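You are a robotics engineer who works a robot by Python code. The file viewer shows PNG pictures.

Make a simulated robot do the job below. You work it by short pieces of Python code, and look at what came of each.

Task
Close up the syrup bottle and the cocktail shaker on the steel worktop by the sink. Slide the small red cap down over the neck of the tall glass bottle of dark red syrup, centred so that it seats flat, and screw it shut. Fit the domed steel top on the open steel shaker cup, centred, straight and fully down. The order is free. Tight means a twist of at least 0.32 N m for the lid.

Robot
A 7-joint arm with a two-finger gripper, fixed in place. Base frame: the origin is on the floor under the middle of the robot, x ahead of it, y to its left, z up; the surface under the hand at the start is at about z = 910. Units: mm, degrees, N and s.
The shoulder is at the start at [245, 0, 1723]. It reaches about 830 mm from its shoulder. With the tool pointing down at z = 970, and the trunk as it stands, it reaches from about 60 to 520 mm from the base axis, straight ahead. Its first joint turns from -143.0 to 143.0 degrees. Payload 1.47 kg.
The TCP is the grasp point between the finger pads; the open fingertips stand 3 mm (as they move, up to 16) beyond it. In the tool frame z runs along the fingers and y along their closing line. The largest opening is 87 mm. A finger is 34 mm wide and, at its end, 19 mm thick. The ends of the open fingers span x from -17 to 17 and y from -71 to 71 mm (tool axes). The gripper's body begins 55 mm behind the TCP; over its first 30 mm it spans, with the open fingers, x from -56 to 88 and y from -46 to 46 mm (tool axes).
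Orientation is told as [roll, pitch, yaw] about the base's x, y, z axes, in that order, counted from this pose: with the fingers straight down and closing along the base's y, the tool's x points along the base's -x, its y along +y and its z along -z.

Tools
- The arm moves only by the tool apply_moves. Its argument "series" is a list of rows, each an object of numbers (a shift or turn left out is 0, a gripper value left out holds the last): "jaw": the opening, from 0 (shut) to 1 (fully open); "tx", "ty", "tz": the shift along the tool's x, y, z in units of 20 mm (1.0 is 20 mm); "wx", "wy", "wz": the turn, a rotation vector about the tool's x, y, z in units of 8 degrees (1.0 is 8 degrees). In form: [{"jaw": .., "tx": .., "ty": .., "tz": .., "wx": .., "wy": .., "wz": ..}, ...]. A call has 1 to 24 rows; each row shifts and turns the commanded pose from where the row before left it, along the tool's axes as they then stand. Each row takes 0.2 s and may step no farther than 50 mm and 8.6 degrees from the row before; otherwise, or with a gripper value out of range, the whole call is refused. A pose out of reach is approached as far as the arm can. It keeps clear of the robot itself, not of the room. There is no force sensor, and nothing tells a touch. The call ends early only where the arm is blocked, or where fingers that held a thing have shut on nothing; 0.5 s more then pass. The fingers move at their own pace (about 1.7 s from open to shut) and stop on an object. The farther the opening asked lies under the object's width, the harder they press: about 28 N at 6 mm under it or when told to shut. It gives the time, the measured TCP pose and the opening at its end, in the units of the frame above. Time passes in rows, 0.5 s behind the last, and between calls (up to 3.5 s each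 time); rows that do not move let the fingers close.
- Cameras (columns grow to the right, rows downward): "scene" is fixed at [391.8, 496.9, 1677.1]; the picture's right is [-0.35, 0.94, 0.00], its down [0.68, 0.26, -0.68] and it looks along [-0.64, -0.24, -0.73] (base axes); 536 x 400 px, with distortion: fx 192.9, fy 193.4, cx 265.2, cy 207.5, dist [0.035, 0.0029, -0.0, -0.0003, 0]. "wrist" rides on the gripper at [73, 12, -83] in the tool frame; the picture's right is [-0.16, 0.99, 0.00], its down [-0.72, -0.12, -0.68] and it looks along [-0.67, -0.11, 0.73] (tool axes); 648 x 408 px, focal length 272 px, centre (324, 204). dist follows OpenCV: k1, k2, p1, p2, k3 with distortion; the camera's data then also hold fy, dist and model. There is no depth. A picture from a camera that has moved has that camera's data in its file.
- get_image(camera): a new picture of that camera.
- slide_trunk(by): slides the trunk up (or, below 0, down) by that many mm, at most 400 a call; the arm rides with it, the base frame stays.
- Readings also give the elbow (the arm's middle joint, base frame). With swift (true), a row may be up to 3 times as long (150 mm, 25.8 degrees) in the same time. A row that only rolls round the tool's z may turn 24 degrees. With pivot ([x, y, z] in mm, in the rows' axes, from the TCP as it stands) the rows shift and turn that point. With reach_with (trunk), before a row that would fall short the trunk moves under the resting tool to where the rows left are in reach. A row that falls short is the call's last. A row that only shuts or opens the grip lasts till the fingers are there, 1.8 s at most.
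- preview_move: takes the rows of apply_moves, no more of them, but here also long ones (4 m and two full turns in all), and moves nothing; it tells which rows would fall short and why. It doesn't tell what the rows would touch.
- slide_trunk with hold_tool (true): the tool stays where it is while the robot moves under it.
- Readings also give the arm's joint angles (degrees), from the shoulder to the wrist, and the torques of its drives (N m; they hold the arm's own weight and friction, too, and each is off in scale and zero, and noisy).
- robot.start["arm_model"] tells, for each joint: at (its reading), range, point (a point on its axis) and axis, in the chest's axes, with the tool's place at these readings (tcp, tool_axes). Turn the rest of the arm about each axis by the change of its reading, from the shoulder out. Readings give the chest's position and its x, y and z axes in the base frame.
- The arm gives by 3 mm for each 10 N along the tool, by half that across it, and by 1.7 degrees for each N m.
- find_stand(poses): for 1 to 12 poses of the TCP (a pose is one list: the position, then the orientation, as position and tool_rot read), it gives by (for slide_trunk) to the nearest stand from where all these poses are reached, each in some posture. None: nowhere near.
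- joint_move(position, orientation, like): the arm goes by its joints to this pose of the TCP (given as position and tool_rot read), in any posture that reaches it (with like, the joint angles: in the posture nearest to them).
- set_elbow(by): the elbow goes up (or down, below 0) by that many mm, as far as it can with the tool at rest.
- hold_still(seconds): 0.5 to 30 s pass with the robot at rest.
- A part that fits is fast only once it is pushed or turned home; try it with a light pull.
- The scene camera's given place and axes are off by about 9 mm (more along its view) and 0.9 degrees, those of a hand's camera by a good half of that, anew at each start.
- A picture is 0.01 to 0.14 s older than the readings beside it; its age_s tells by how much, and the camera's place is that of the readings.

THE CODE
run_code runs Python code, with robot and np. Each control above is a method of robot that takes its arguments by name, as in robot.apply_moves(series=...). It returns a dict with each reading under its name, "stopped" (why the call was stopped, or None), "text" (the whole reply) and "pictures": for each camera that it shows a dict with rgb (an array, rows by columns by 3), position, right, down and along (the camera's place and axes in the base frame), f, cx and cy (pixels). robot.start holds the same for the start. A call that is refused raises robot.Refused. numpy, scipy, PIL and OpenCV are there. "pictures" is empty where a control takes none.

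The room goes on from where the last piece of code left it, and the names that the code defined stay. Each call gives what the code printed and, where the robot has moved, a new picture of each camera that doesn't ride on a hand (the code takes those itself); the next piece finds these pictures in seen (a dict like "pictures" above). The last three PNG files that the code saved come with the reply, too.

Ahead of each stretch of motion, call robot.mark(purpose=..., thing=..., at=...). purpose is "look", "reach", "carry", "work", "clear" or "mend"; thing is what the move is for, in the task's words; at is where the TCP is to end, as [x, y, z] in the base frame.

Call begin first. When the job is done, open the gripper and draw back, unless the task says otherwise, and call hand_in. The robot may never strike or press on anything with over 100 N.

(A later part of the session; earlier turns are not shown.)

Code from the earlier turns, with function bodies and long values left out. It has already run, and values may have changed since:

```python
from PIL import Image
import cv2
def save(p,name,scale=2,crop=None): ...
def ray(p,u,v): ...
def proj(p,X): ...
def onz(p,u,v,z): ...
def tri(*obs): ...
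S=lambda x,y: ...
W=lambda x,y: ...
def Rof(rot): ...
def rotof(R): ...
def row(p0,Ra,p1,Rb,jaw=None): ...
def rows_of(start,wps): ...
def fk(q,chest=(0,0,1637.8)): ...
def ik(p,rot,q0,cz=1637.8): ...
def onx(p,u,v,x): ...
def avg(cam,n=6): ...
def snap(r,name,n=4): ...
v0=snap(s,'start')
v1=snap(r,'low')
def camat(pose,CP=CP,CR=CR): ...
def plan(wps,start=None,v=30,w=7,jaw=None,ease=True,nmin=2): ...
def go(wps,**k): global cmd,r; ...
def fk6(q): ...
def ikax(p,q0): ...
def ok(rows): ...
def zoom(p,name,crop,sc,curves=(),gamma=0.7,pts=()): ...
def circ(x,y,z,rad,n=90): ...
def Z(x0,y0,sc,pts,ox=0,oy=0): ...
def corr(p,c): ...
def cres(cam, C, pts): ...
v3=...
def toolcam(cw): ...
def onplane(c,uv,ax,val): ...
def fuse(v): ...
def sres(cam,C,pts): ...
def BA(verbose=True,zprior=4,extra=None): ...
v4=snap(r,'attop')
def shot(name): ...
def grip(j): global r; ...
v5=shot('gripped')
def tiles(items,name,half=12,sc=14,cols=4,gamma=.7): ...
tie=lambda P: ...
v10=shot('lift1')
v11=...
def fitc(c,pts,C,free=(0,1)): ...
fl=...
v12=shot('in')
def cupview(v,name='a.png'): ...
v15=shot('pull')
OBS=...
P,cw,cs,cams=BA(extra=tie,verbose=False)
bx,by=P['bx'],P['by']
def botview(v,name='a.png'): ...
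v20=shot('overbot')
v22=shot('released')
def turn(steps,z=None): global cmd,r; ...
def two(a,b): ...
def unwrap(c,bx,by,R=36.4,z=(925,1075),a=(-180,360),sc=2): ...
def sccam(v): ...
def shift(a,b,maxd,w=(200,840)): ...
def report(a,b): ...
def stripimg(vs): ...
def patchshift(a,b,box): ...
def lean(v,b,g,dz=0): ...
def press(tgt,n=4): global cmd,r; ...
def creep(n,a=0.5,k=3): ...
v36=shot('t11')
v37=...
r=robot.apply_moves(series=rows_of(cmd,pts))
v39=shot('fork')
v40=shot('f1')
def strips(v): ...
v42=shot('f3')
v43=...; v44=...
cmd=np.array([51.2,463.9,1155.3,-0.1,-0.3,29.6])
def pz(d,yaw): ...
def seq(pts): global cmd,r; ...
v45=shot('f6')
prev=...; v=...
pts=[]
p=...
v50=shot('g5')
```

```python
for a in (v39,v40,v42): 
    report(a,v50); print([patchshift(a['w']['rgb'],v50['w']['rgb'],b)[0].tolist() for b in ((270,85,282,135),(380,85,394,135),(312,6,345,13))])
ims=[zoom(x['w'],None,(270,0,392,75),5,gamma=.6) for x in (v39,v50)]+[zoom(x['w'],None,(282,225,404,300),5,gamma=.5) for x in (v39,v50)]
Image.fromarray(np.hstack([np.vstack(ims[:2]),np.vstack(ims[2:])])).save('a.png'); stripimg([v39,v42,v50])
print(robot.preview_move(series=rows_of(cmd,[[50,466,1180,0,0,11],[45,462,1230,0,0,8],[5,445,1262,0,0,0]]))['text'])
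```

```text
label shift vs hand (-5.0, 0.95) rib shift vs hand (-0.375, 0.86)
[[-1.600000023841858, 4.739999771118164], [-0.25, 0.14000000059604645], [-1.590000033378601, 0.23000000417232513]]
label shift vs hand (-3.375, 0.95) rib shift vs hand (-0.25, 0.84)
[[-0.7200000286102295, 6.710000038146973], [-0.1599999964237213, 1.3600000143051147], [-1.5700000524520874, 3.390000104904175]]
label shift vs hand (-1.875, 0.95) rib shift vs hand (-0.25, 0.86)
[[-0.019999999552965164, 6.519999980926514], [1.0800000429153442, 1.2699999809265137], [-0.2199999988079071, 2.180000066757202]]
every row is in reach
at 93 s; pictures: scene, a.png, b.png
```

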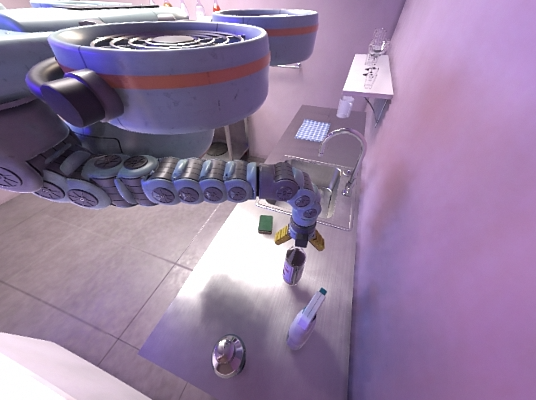

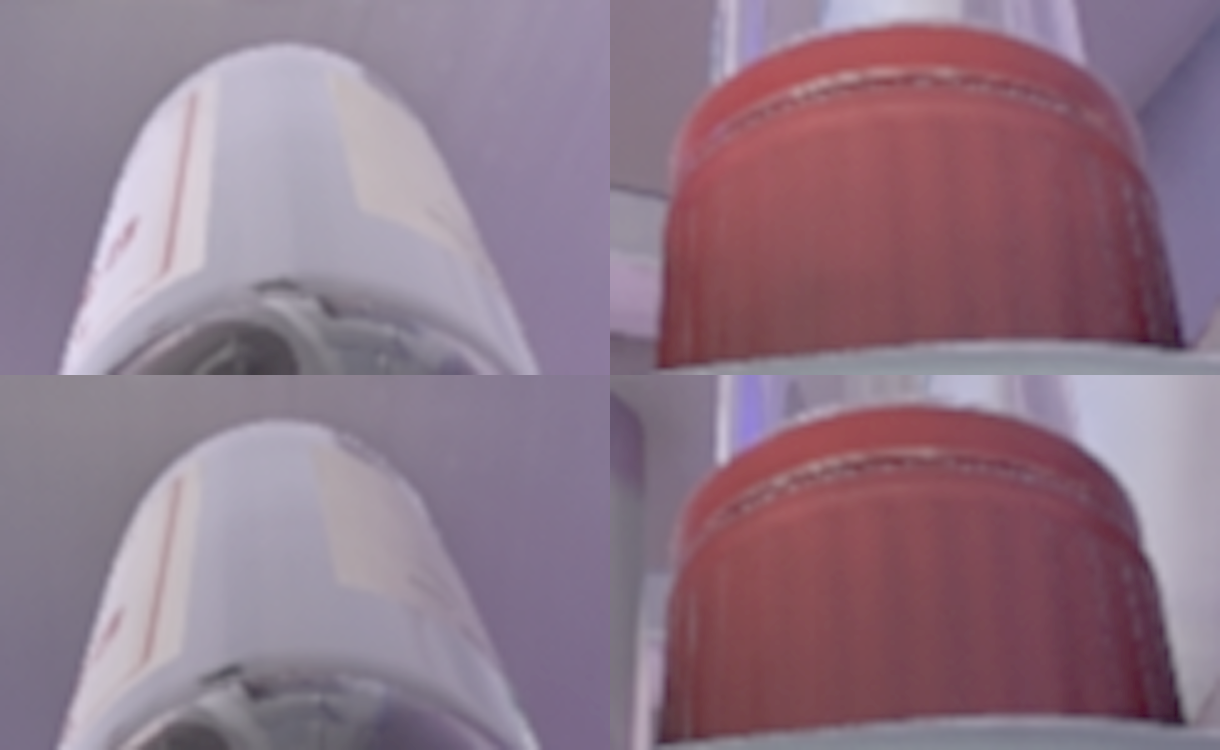

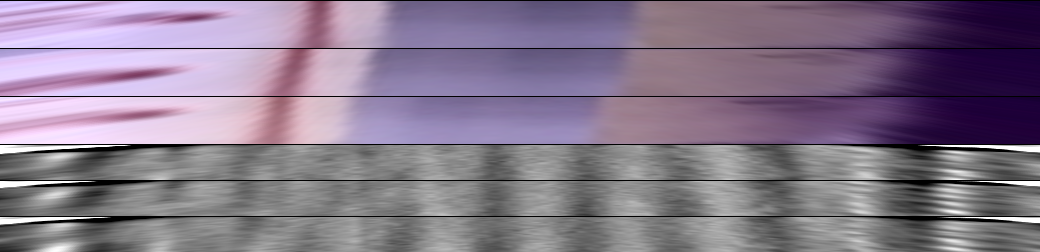

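```python
robot.mark(purpose='clear',thing='syrup bottle',at=[5,445,1262])
pts=[[50,466,1159,.3,0,11.1],[50,466,1166,.1,0,11.1],[50,466,1182,0,0,11],[49,465,1204,0,0,10],[46,463,1227,0,0,8],[37,459,1245,0,0,5.5],[23,453,1256,0,0,3],[11,447.5,1261,0,0,1],[5,445,1262,0,0,0]]
if ok(rows_of(cmd,pts)):
    seq(pts); r=robot.hold_still(seconds=1.0); vf=shot('final'); save(vf['w'],'b.png',2)
    c=corr(vf['w'],cw); u,v_=proj(c,[P['ux'],P['uy'],1040])[0].astype(int)
    A=zoom(vf['w'],None,(u-40,v_-55,u+40,v_+55),8,gamma=.6)
    u,v_=proj(c,[50,466,1195])[0].astype(int); B_=zoom(vf['w'],None,(u-40,v_-55,u+40,v_+55),8,gamma=.6)
    Image.fromarray(np.hstack([A,B_])).save('a.png')
    ims=[unwrap(c_,x,y,a=(90,450),sc=3) for c_,x,y in ((cams[1],bx,by),(c,50,465.5))]
    A=np.hstack([zoom(x['sc'],None,(195,200,330,390),4,gamma=1) for x in (v0,vf)])
    Image.fromarray(np.vstack(ims+[A])).save('c.png')
report(v36,v37)
```

```text
9 every row is in reach
[5.0, 445.0, 1262.0, 0.0, 0.0, 0.0] [4.0, 442.4, 1259.5] [-0.2, -0.1, -0.4] 87.0 [-0.14, 14.32, 1.59, 3.99, 0.03, 0.1, -0.1] 121.7 None
view 51
label shift vs hand (-2.25, 0.57) rib shift vs hand (1.125, 0.89)
at 97 s; pictures: scene, b.png, a.png, c.png
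```

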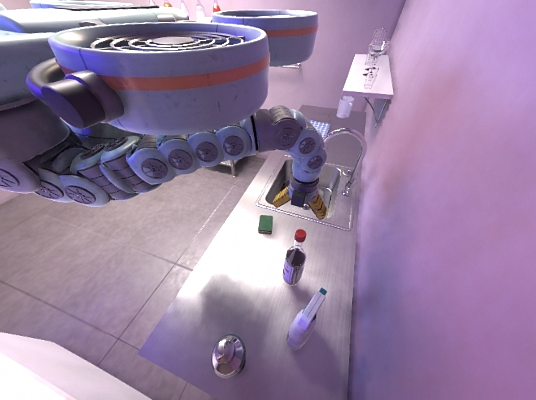

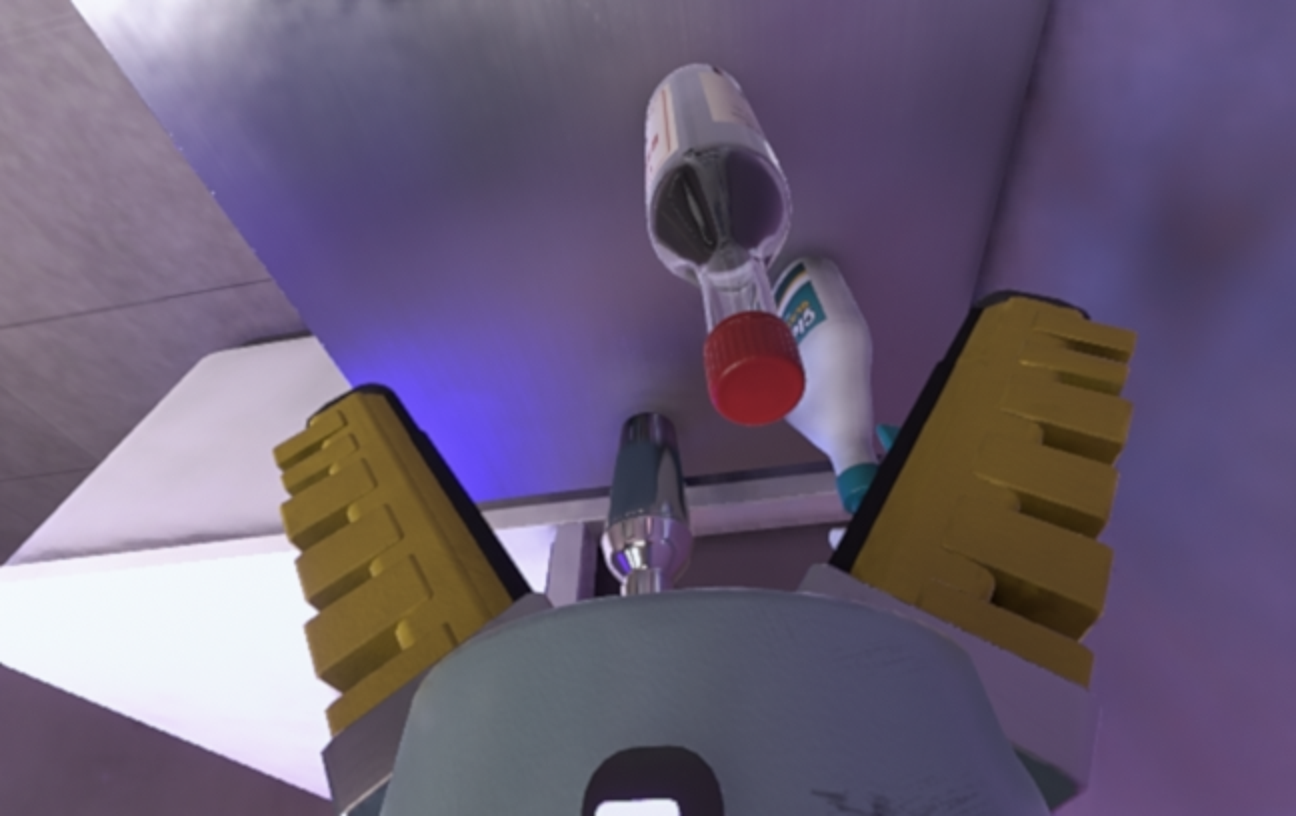

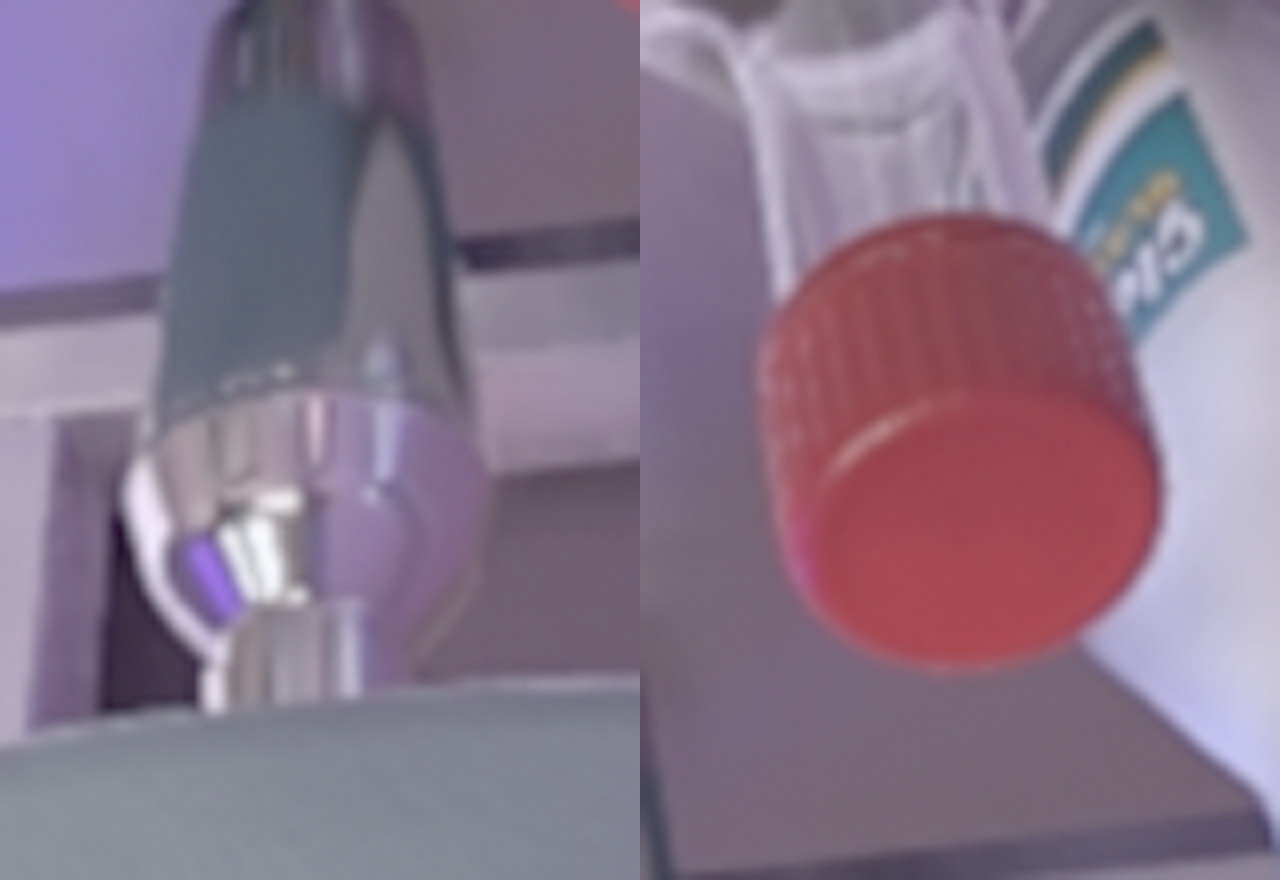

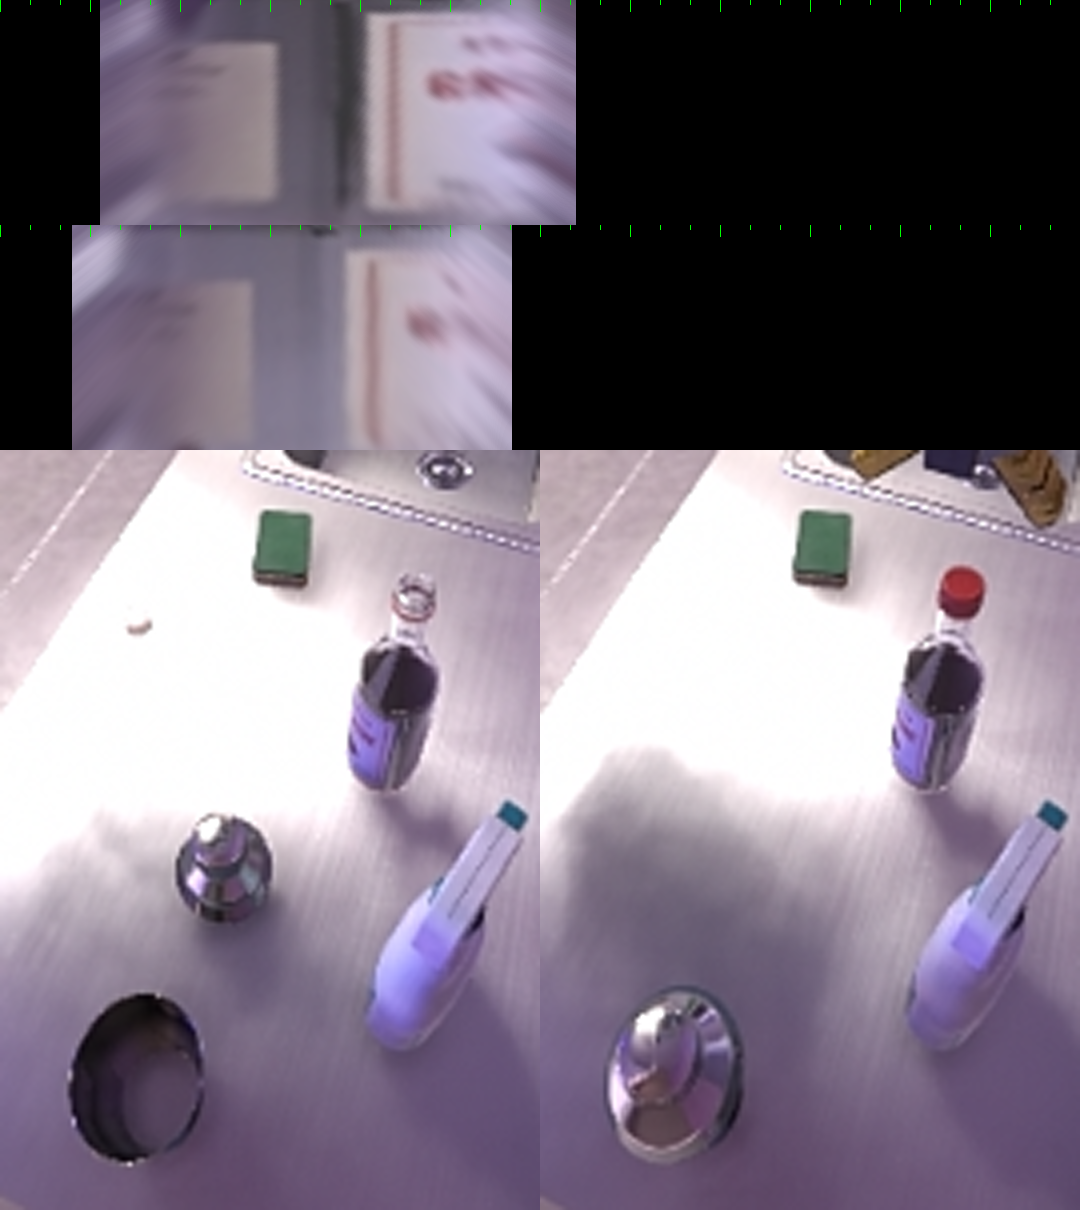

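```python
def polar(c,C,a0,span=80,dr=(-2.5,4),sc=7):
    A=np.radians(a0+np.arange(-span,span,1/sc)); Rr=C[3]+np.arange(dr[1],dr[0],-.05); AA,RR=np.meshgrid(A,Rr)
    X=np.stack([C[0]+RR*np.cos(AA),C[1]+RR*np.sin(AA),C[2]+0*AA],-1); uv=(proj(c,X.reshape(-1,3))-.5).reshape(*AA.shape,2).astype(np.float32)
    im=cv2.remap(c['rgb'],uv[...,0],uv[...,1],cv2.INTER_CUBIC).astype(float)
    g=im.mean(2,keepdims=True); im=np.clip((g+(im-g)*1.8)*1.5,0,255).astype(np.uint8); im[0]=255; return im
ims=[]
c11=corr(v11['w'],cw); C11=fitc(c11,fl,[363,375,1069.4,P['tr']],(0,1,3))[0]
for v in (v10,v11,v12): ims.append(polar(dict(c11,rgb=v['w']['rgb']),C11,8))
for i in (2,3,4):
    c=cams[i]; pts=[o[2] for o in OBS if o[0]==i and o[1]=='topbase'][0]; C=fitc(c,pts,[P['tx'],P['ty'],P['tz0'],P['tr']],(0,1,3))[0]
    d=c['position'][:2]-C[:2]; ims.append(polar(c,C,np.degrees(np.arctan2(d[1],d[0])))); print(i,C,np.linalg.norm(d),c['position'][2]-C[2])
Image.fromarray(np.vstack(ims)).save('a.png')
ims=[]
for v in (v20,v22,vf):
    c=corr(v['w'],cw); d=c['position'][:2]-[363.4,375.5]; a0=int(np.degrees(np.arctan2(d[1],d[0]))//10*10)
    A=np.radians(a0+np.arange(-80,80,1/7)); Zs=np.arange(1075,1030,-1/7); AA,ZZ=np.meshgrid(A,Zs)
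    X=np.stack([363.2+42*np.cos(AA),375.3+42*np.sin(AA),ZZ],-1); uv=(proj(c,X.reshape(-1,3))-.5).reshape(*AA.shape,2).astype(np.float32)
    im=np.clip(cv2.remap(c['rgb'],uv[...,0],uv[...,1],cv2.INTER_CUBIC)*1.6,0,255).astype(np.uint8); im[int((1075-1049.9)*7),::12]=(0,255,0); im[0]=255; ims.append(im)
Image.fromarray(np.vstack(ims)).save('b.png')
```

```text
2 [204.49 357.34 922.58  43.74] 107.30657232399446 289.551534087493
3 [203.41 357.03 922.58  42.59] 75.27116269958499 211.5971501242219
4 [203.37 357.   922.58  42.77] 78.29999240839412 143.251232437363
at 97 s; pictures: a.png, b.png
```

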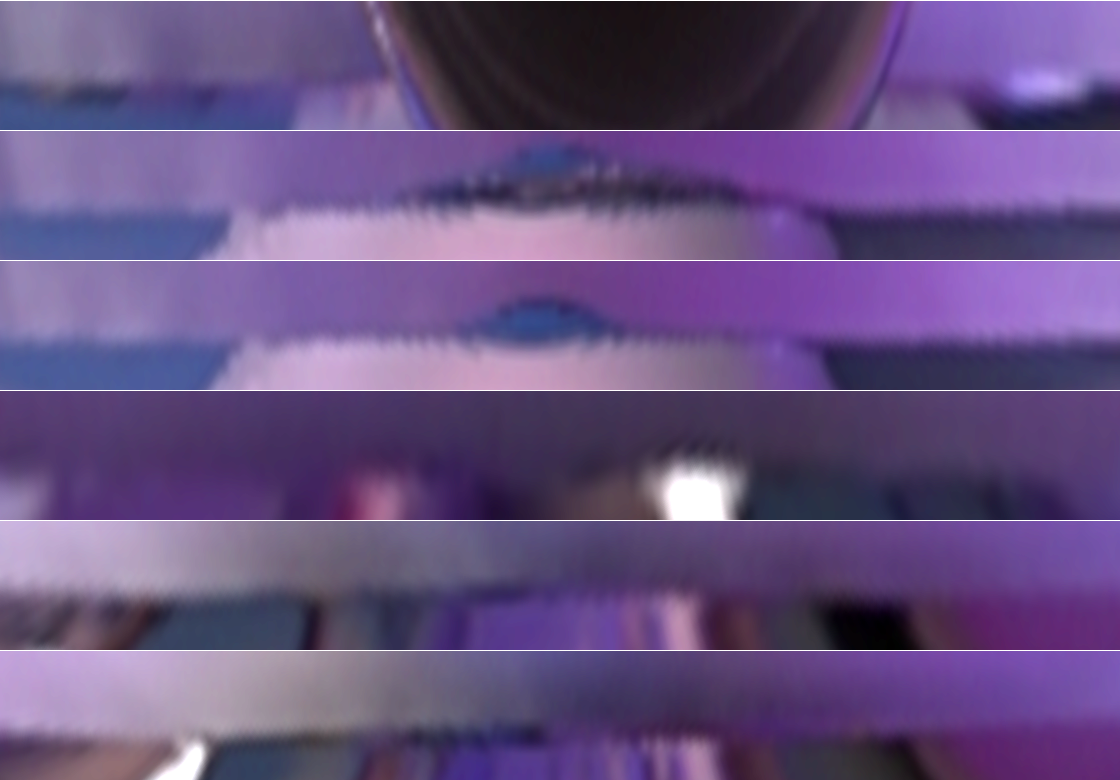

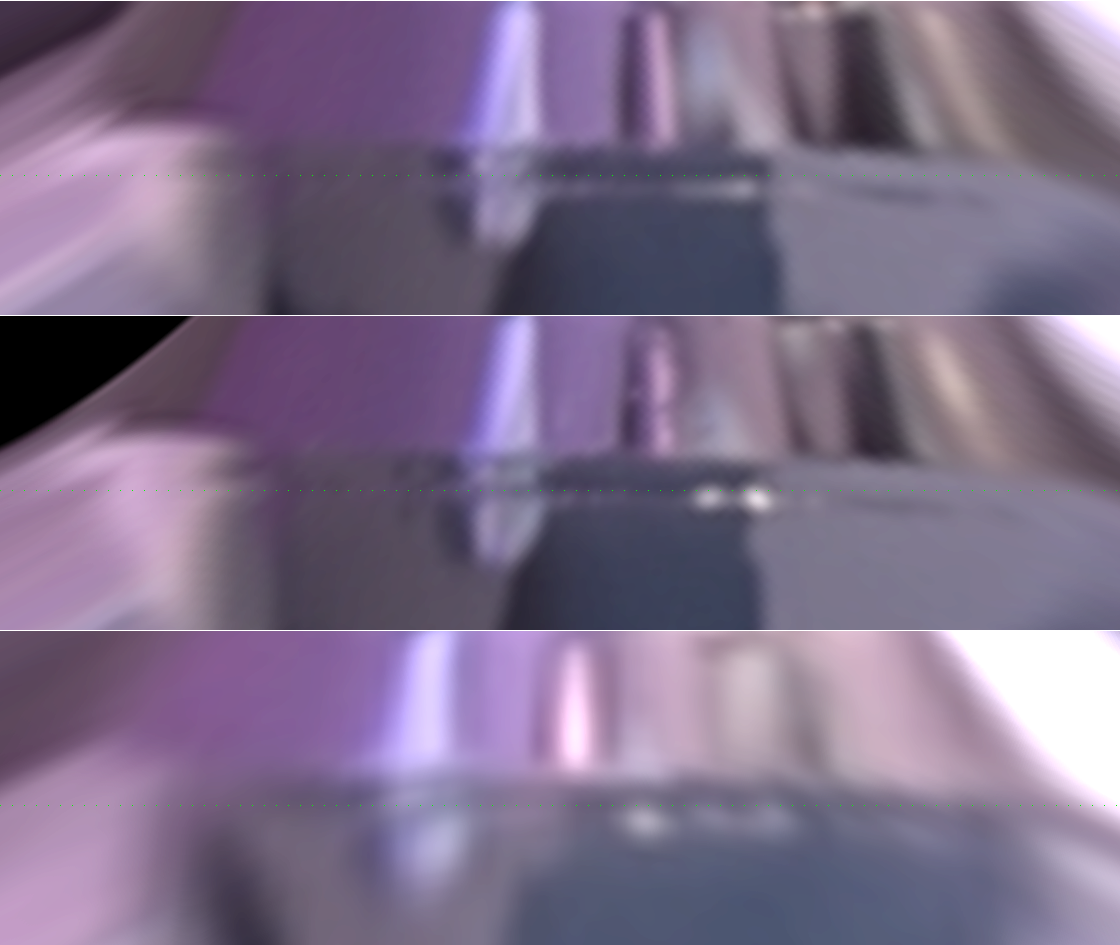

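```python
def nn(p,crop,sc,g=1.7):
    x0,y0,x1,y1=crop; return cv2.resize(np.clip(p['rgb'][y0:y1,x0:x1]*g,0,255).astype(np.uint8),None,fx=sc,fy=sc,interpolation=cv2.INTER_NEAREST)
Image.fromarray(np.vstack([nn(v['w'],(290,68,386,96),13) for v in (v11,v12,v15)])).save('a.png')
Image.fromarray(np.vstack([nn(v4['w'],(285,46,381,74),13,2.),nn(v5['w'],(285,46,381,74),13,2.),nn(v3['w'],(293,10,389,38),13,2.)])).save('b.png')
Image.fromarray(np.vstack([nn(v1['w'],(311,149,361,175),20,2.),nn(v0['w'],(308,112,358,138),20,2.)])).save('c.png')
```

```text
at 97 s; pictures: a.png, b.png, c.png
```

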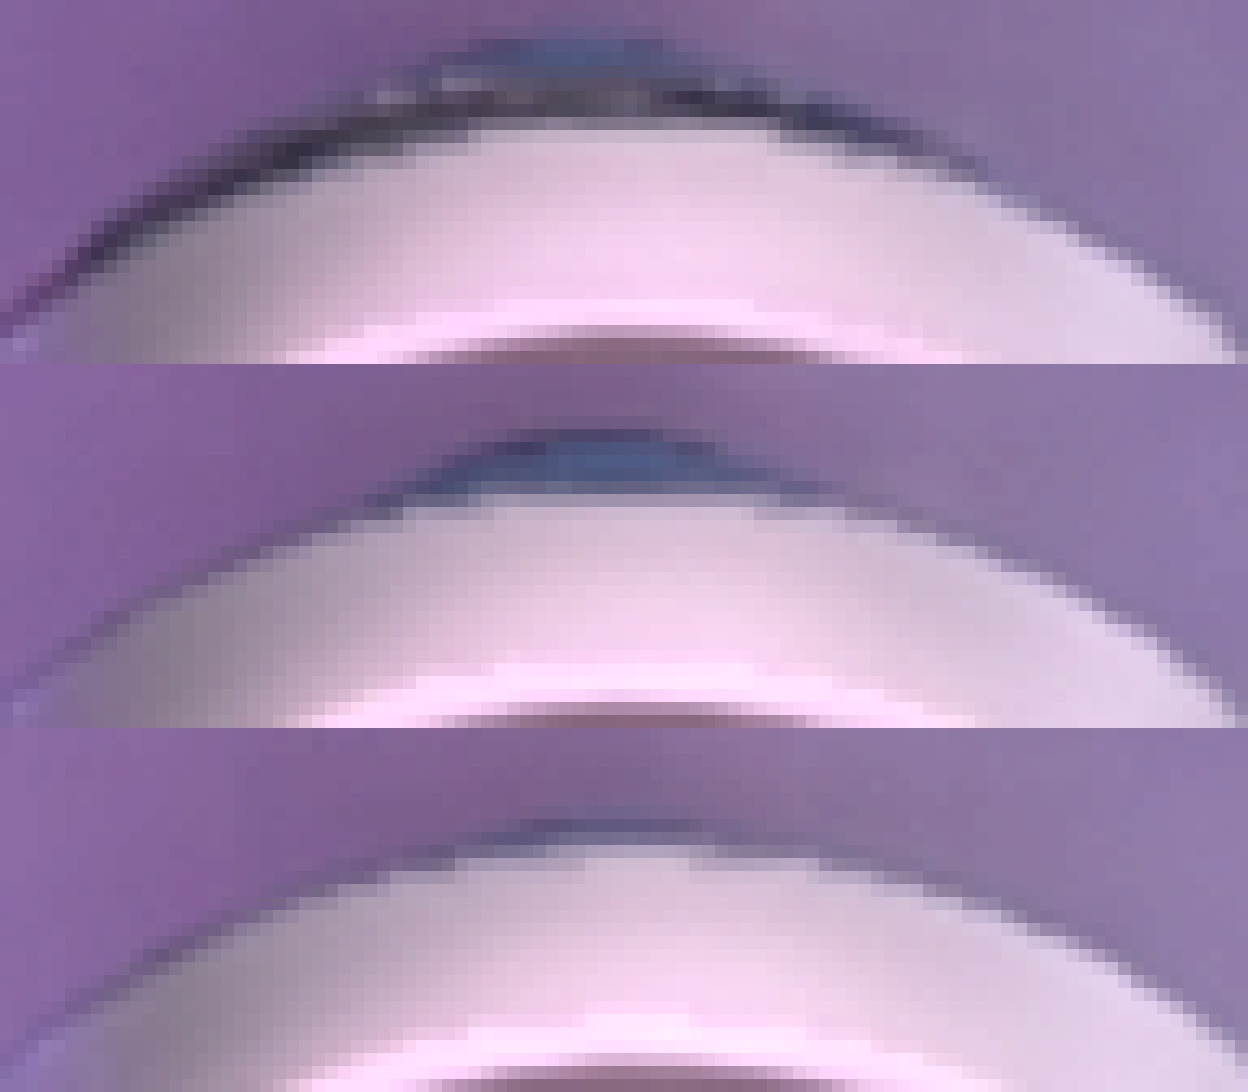

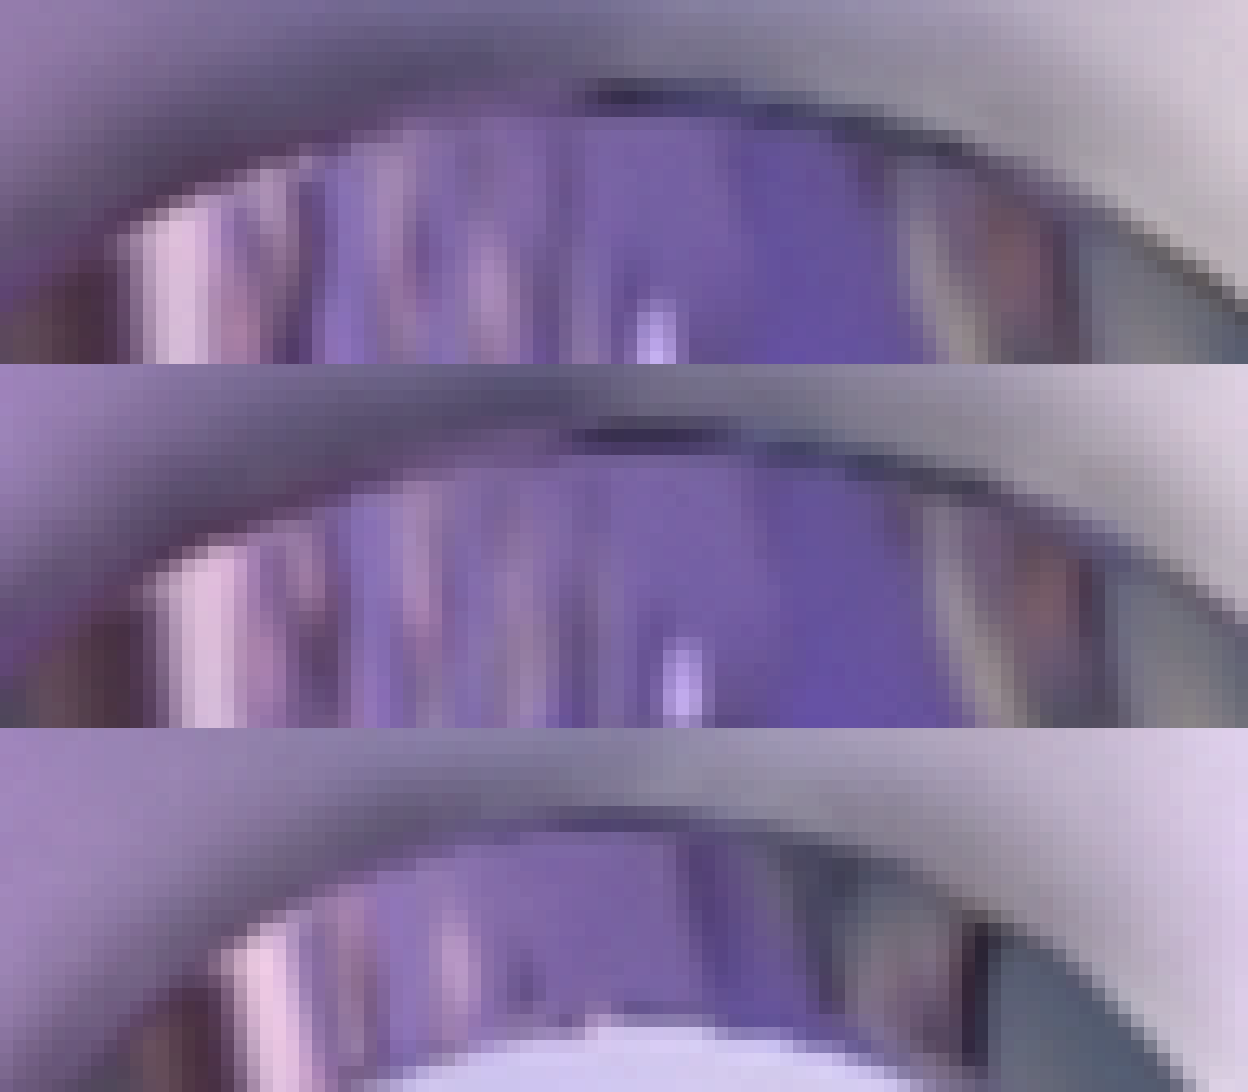

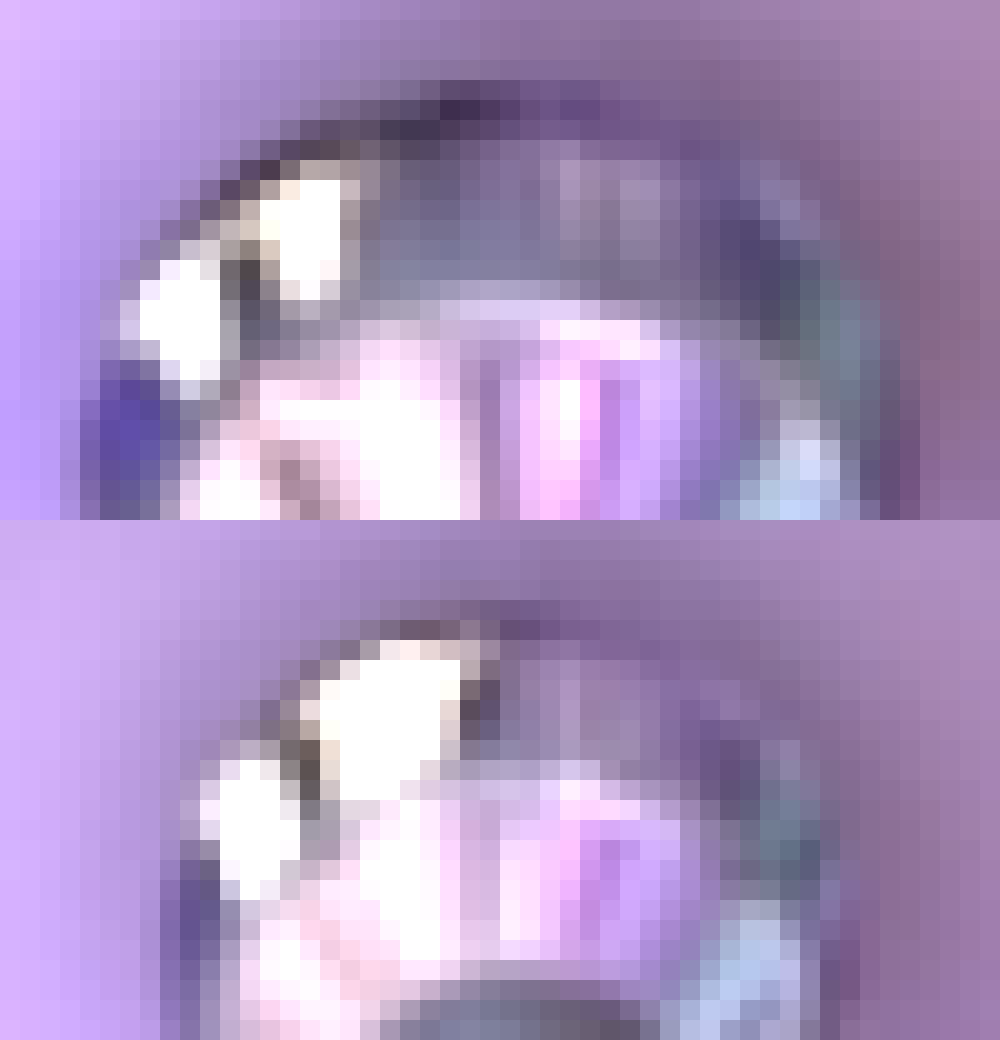

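Request:
hand_in()

```text
Handed in.
```

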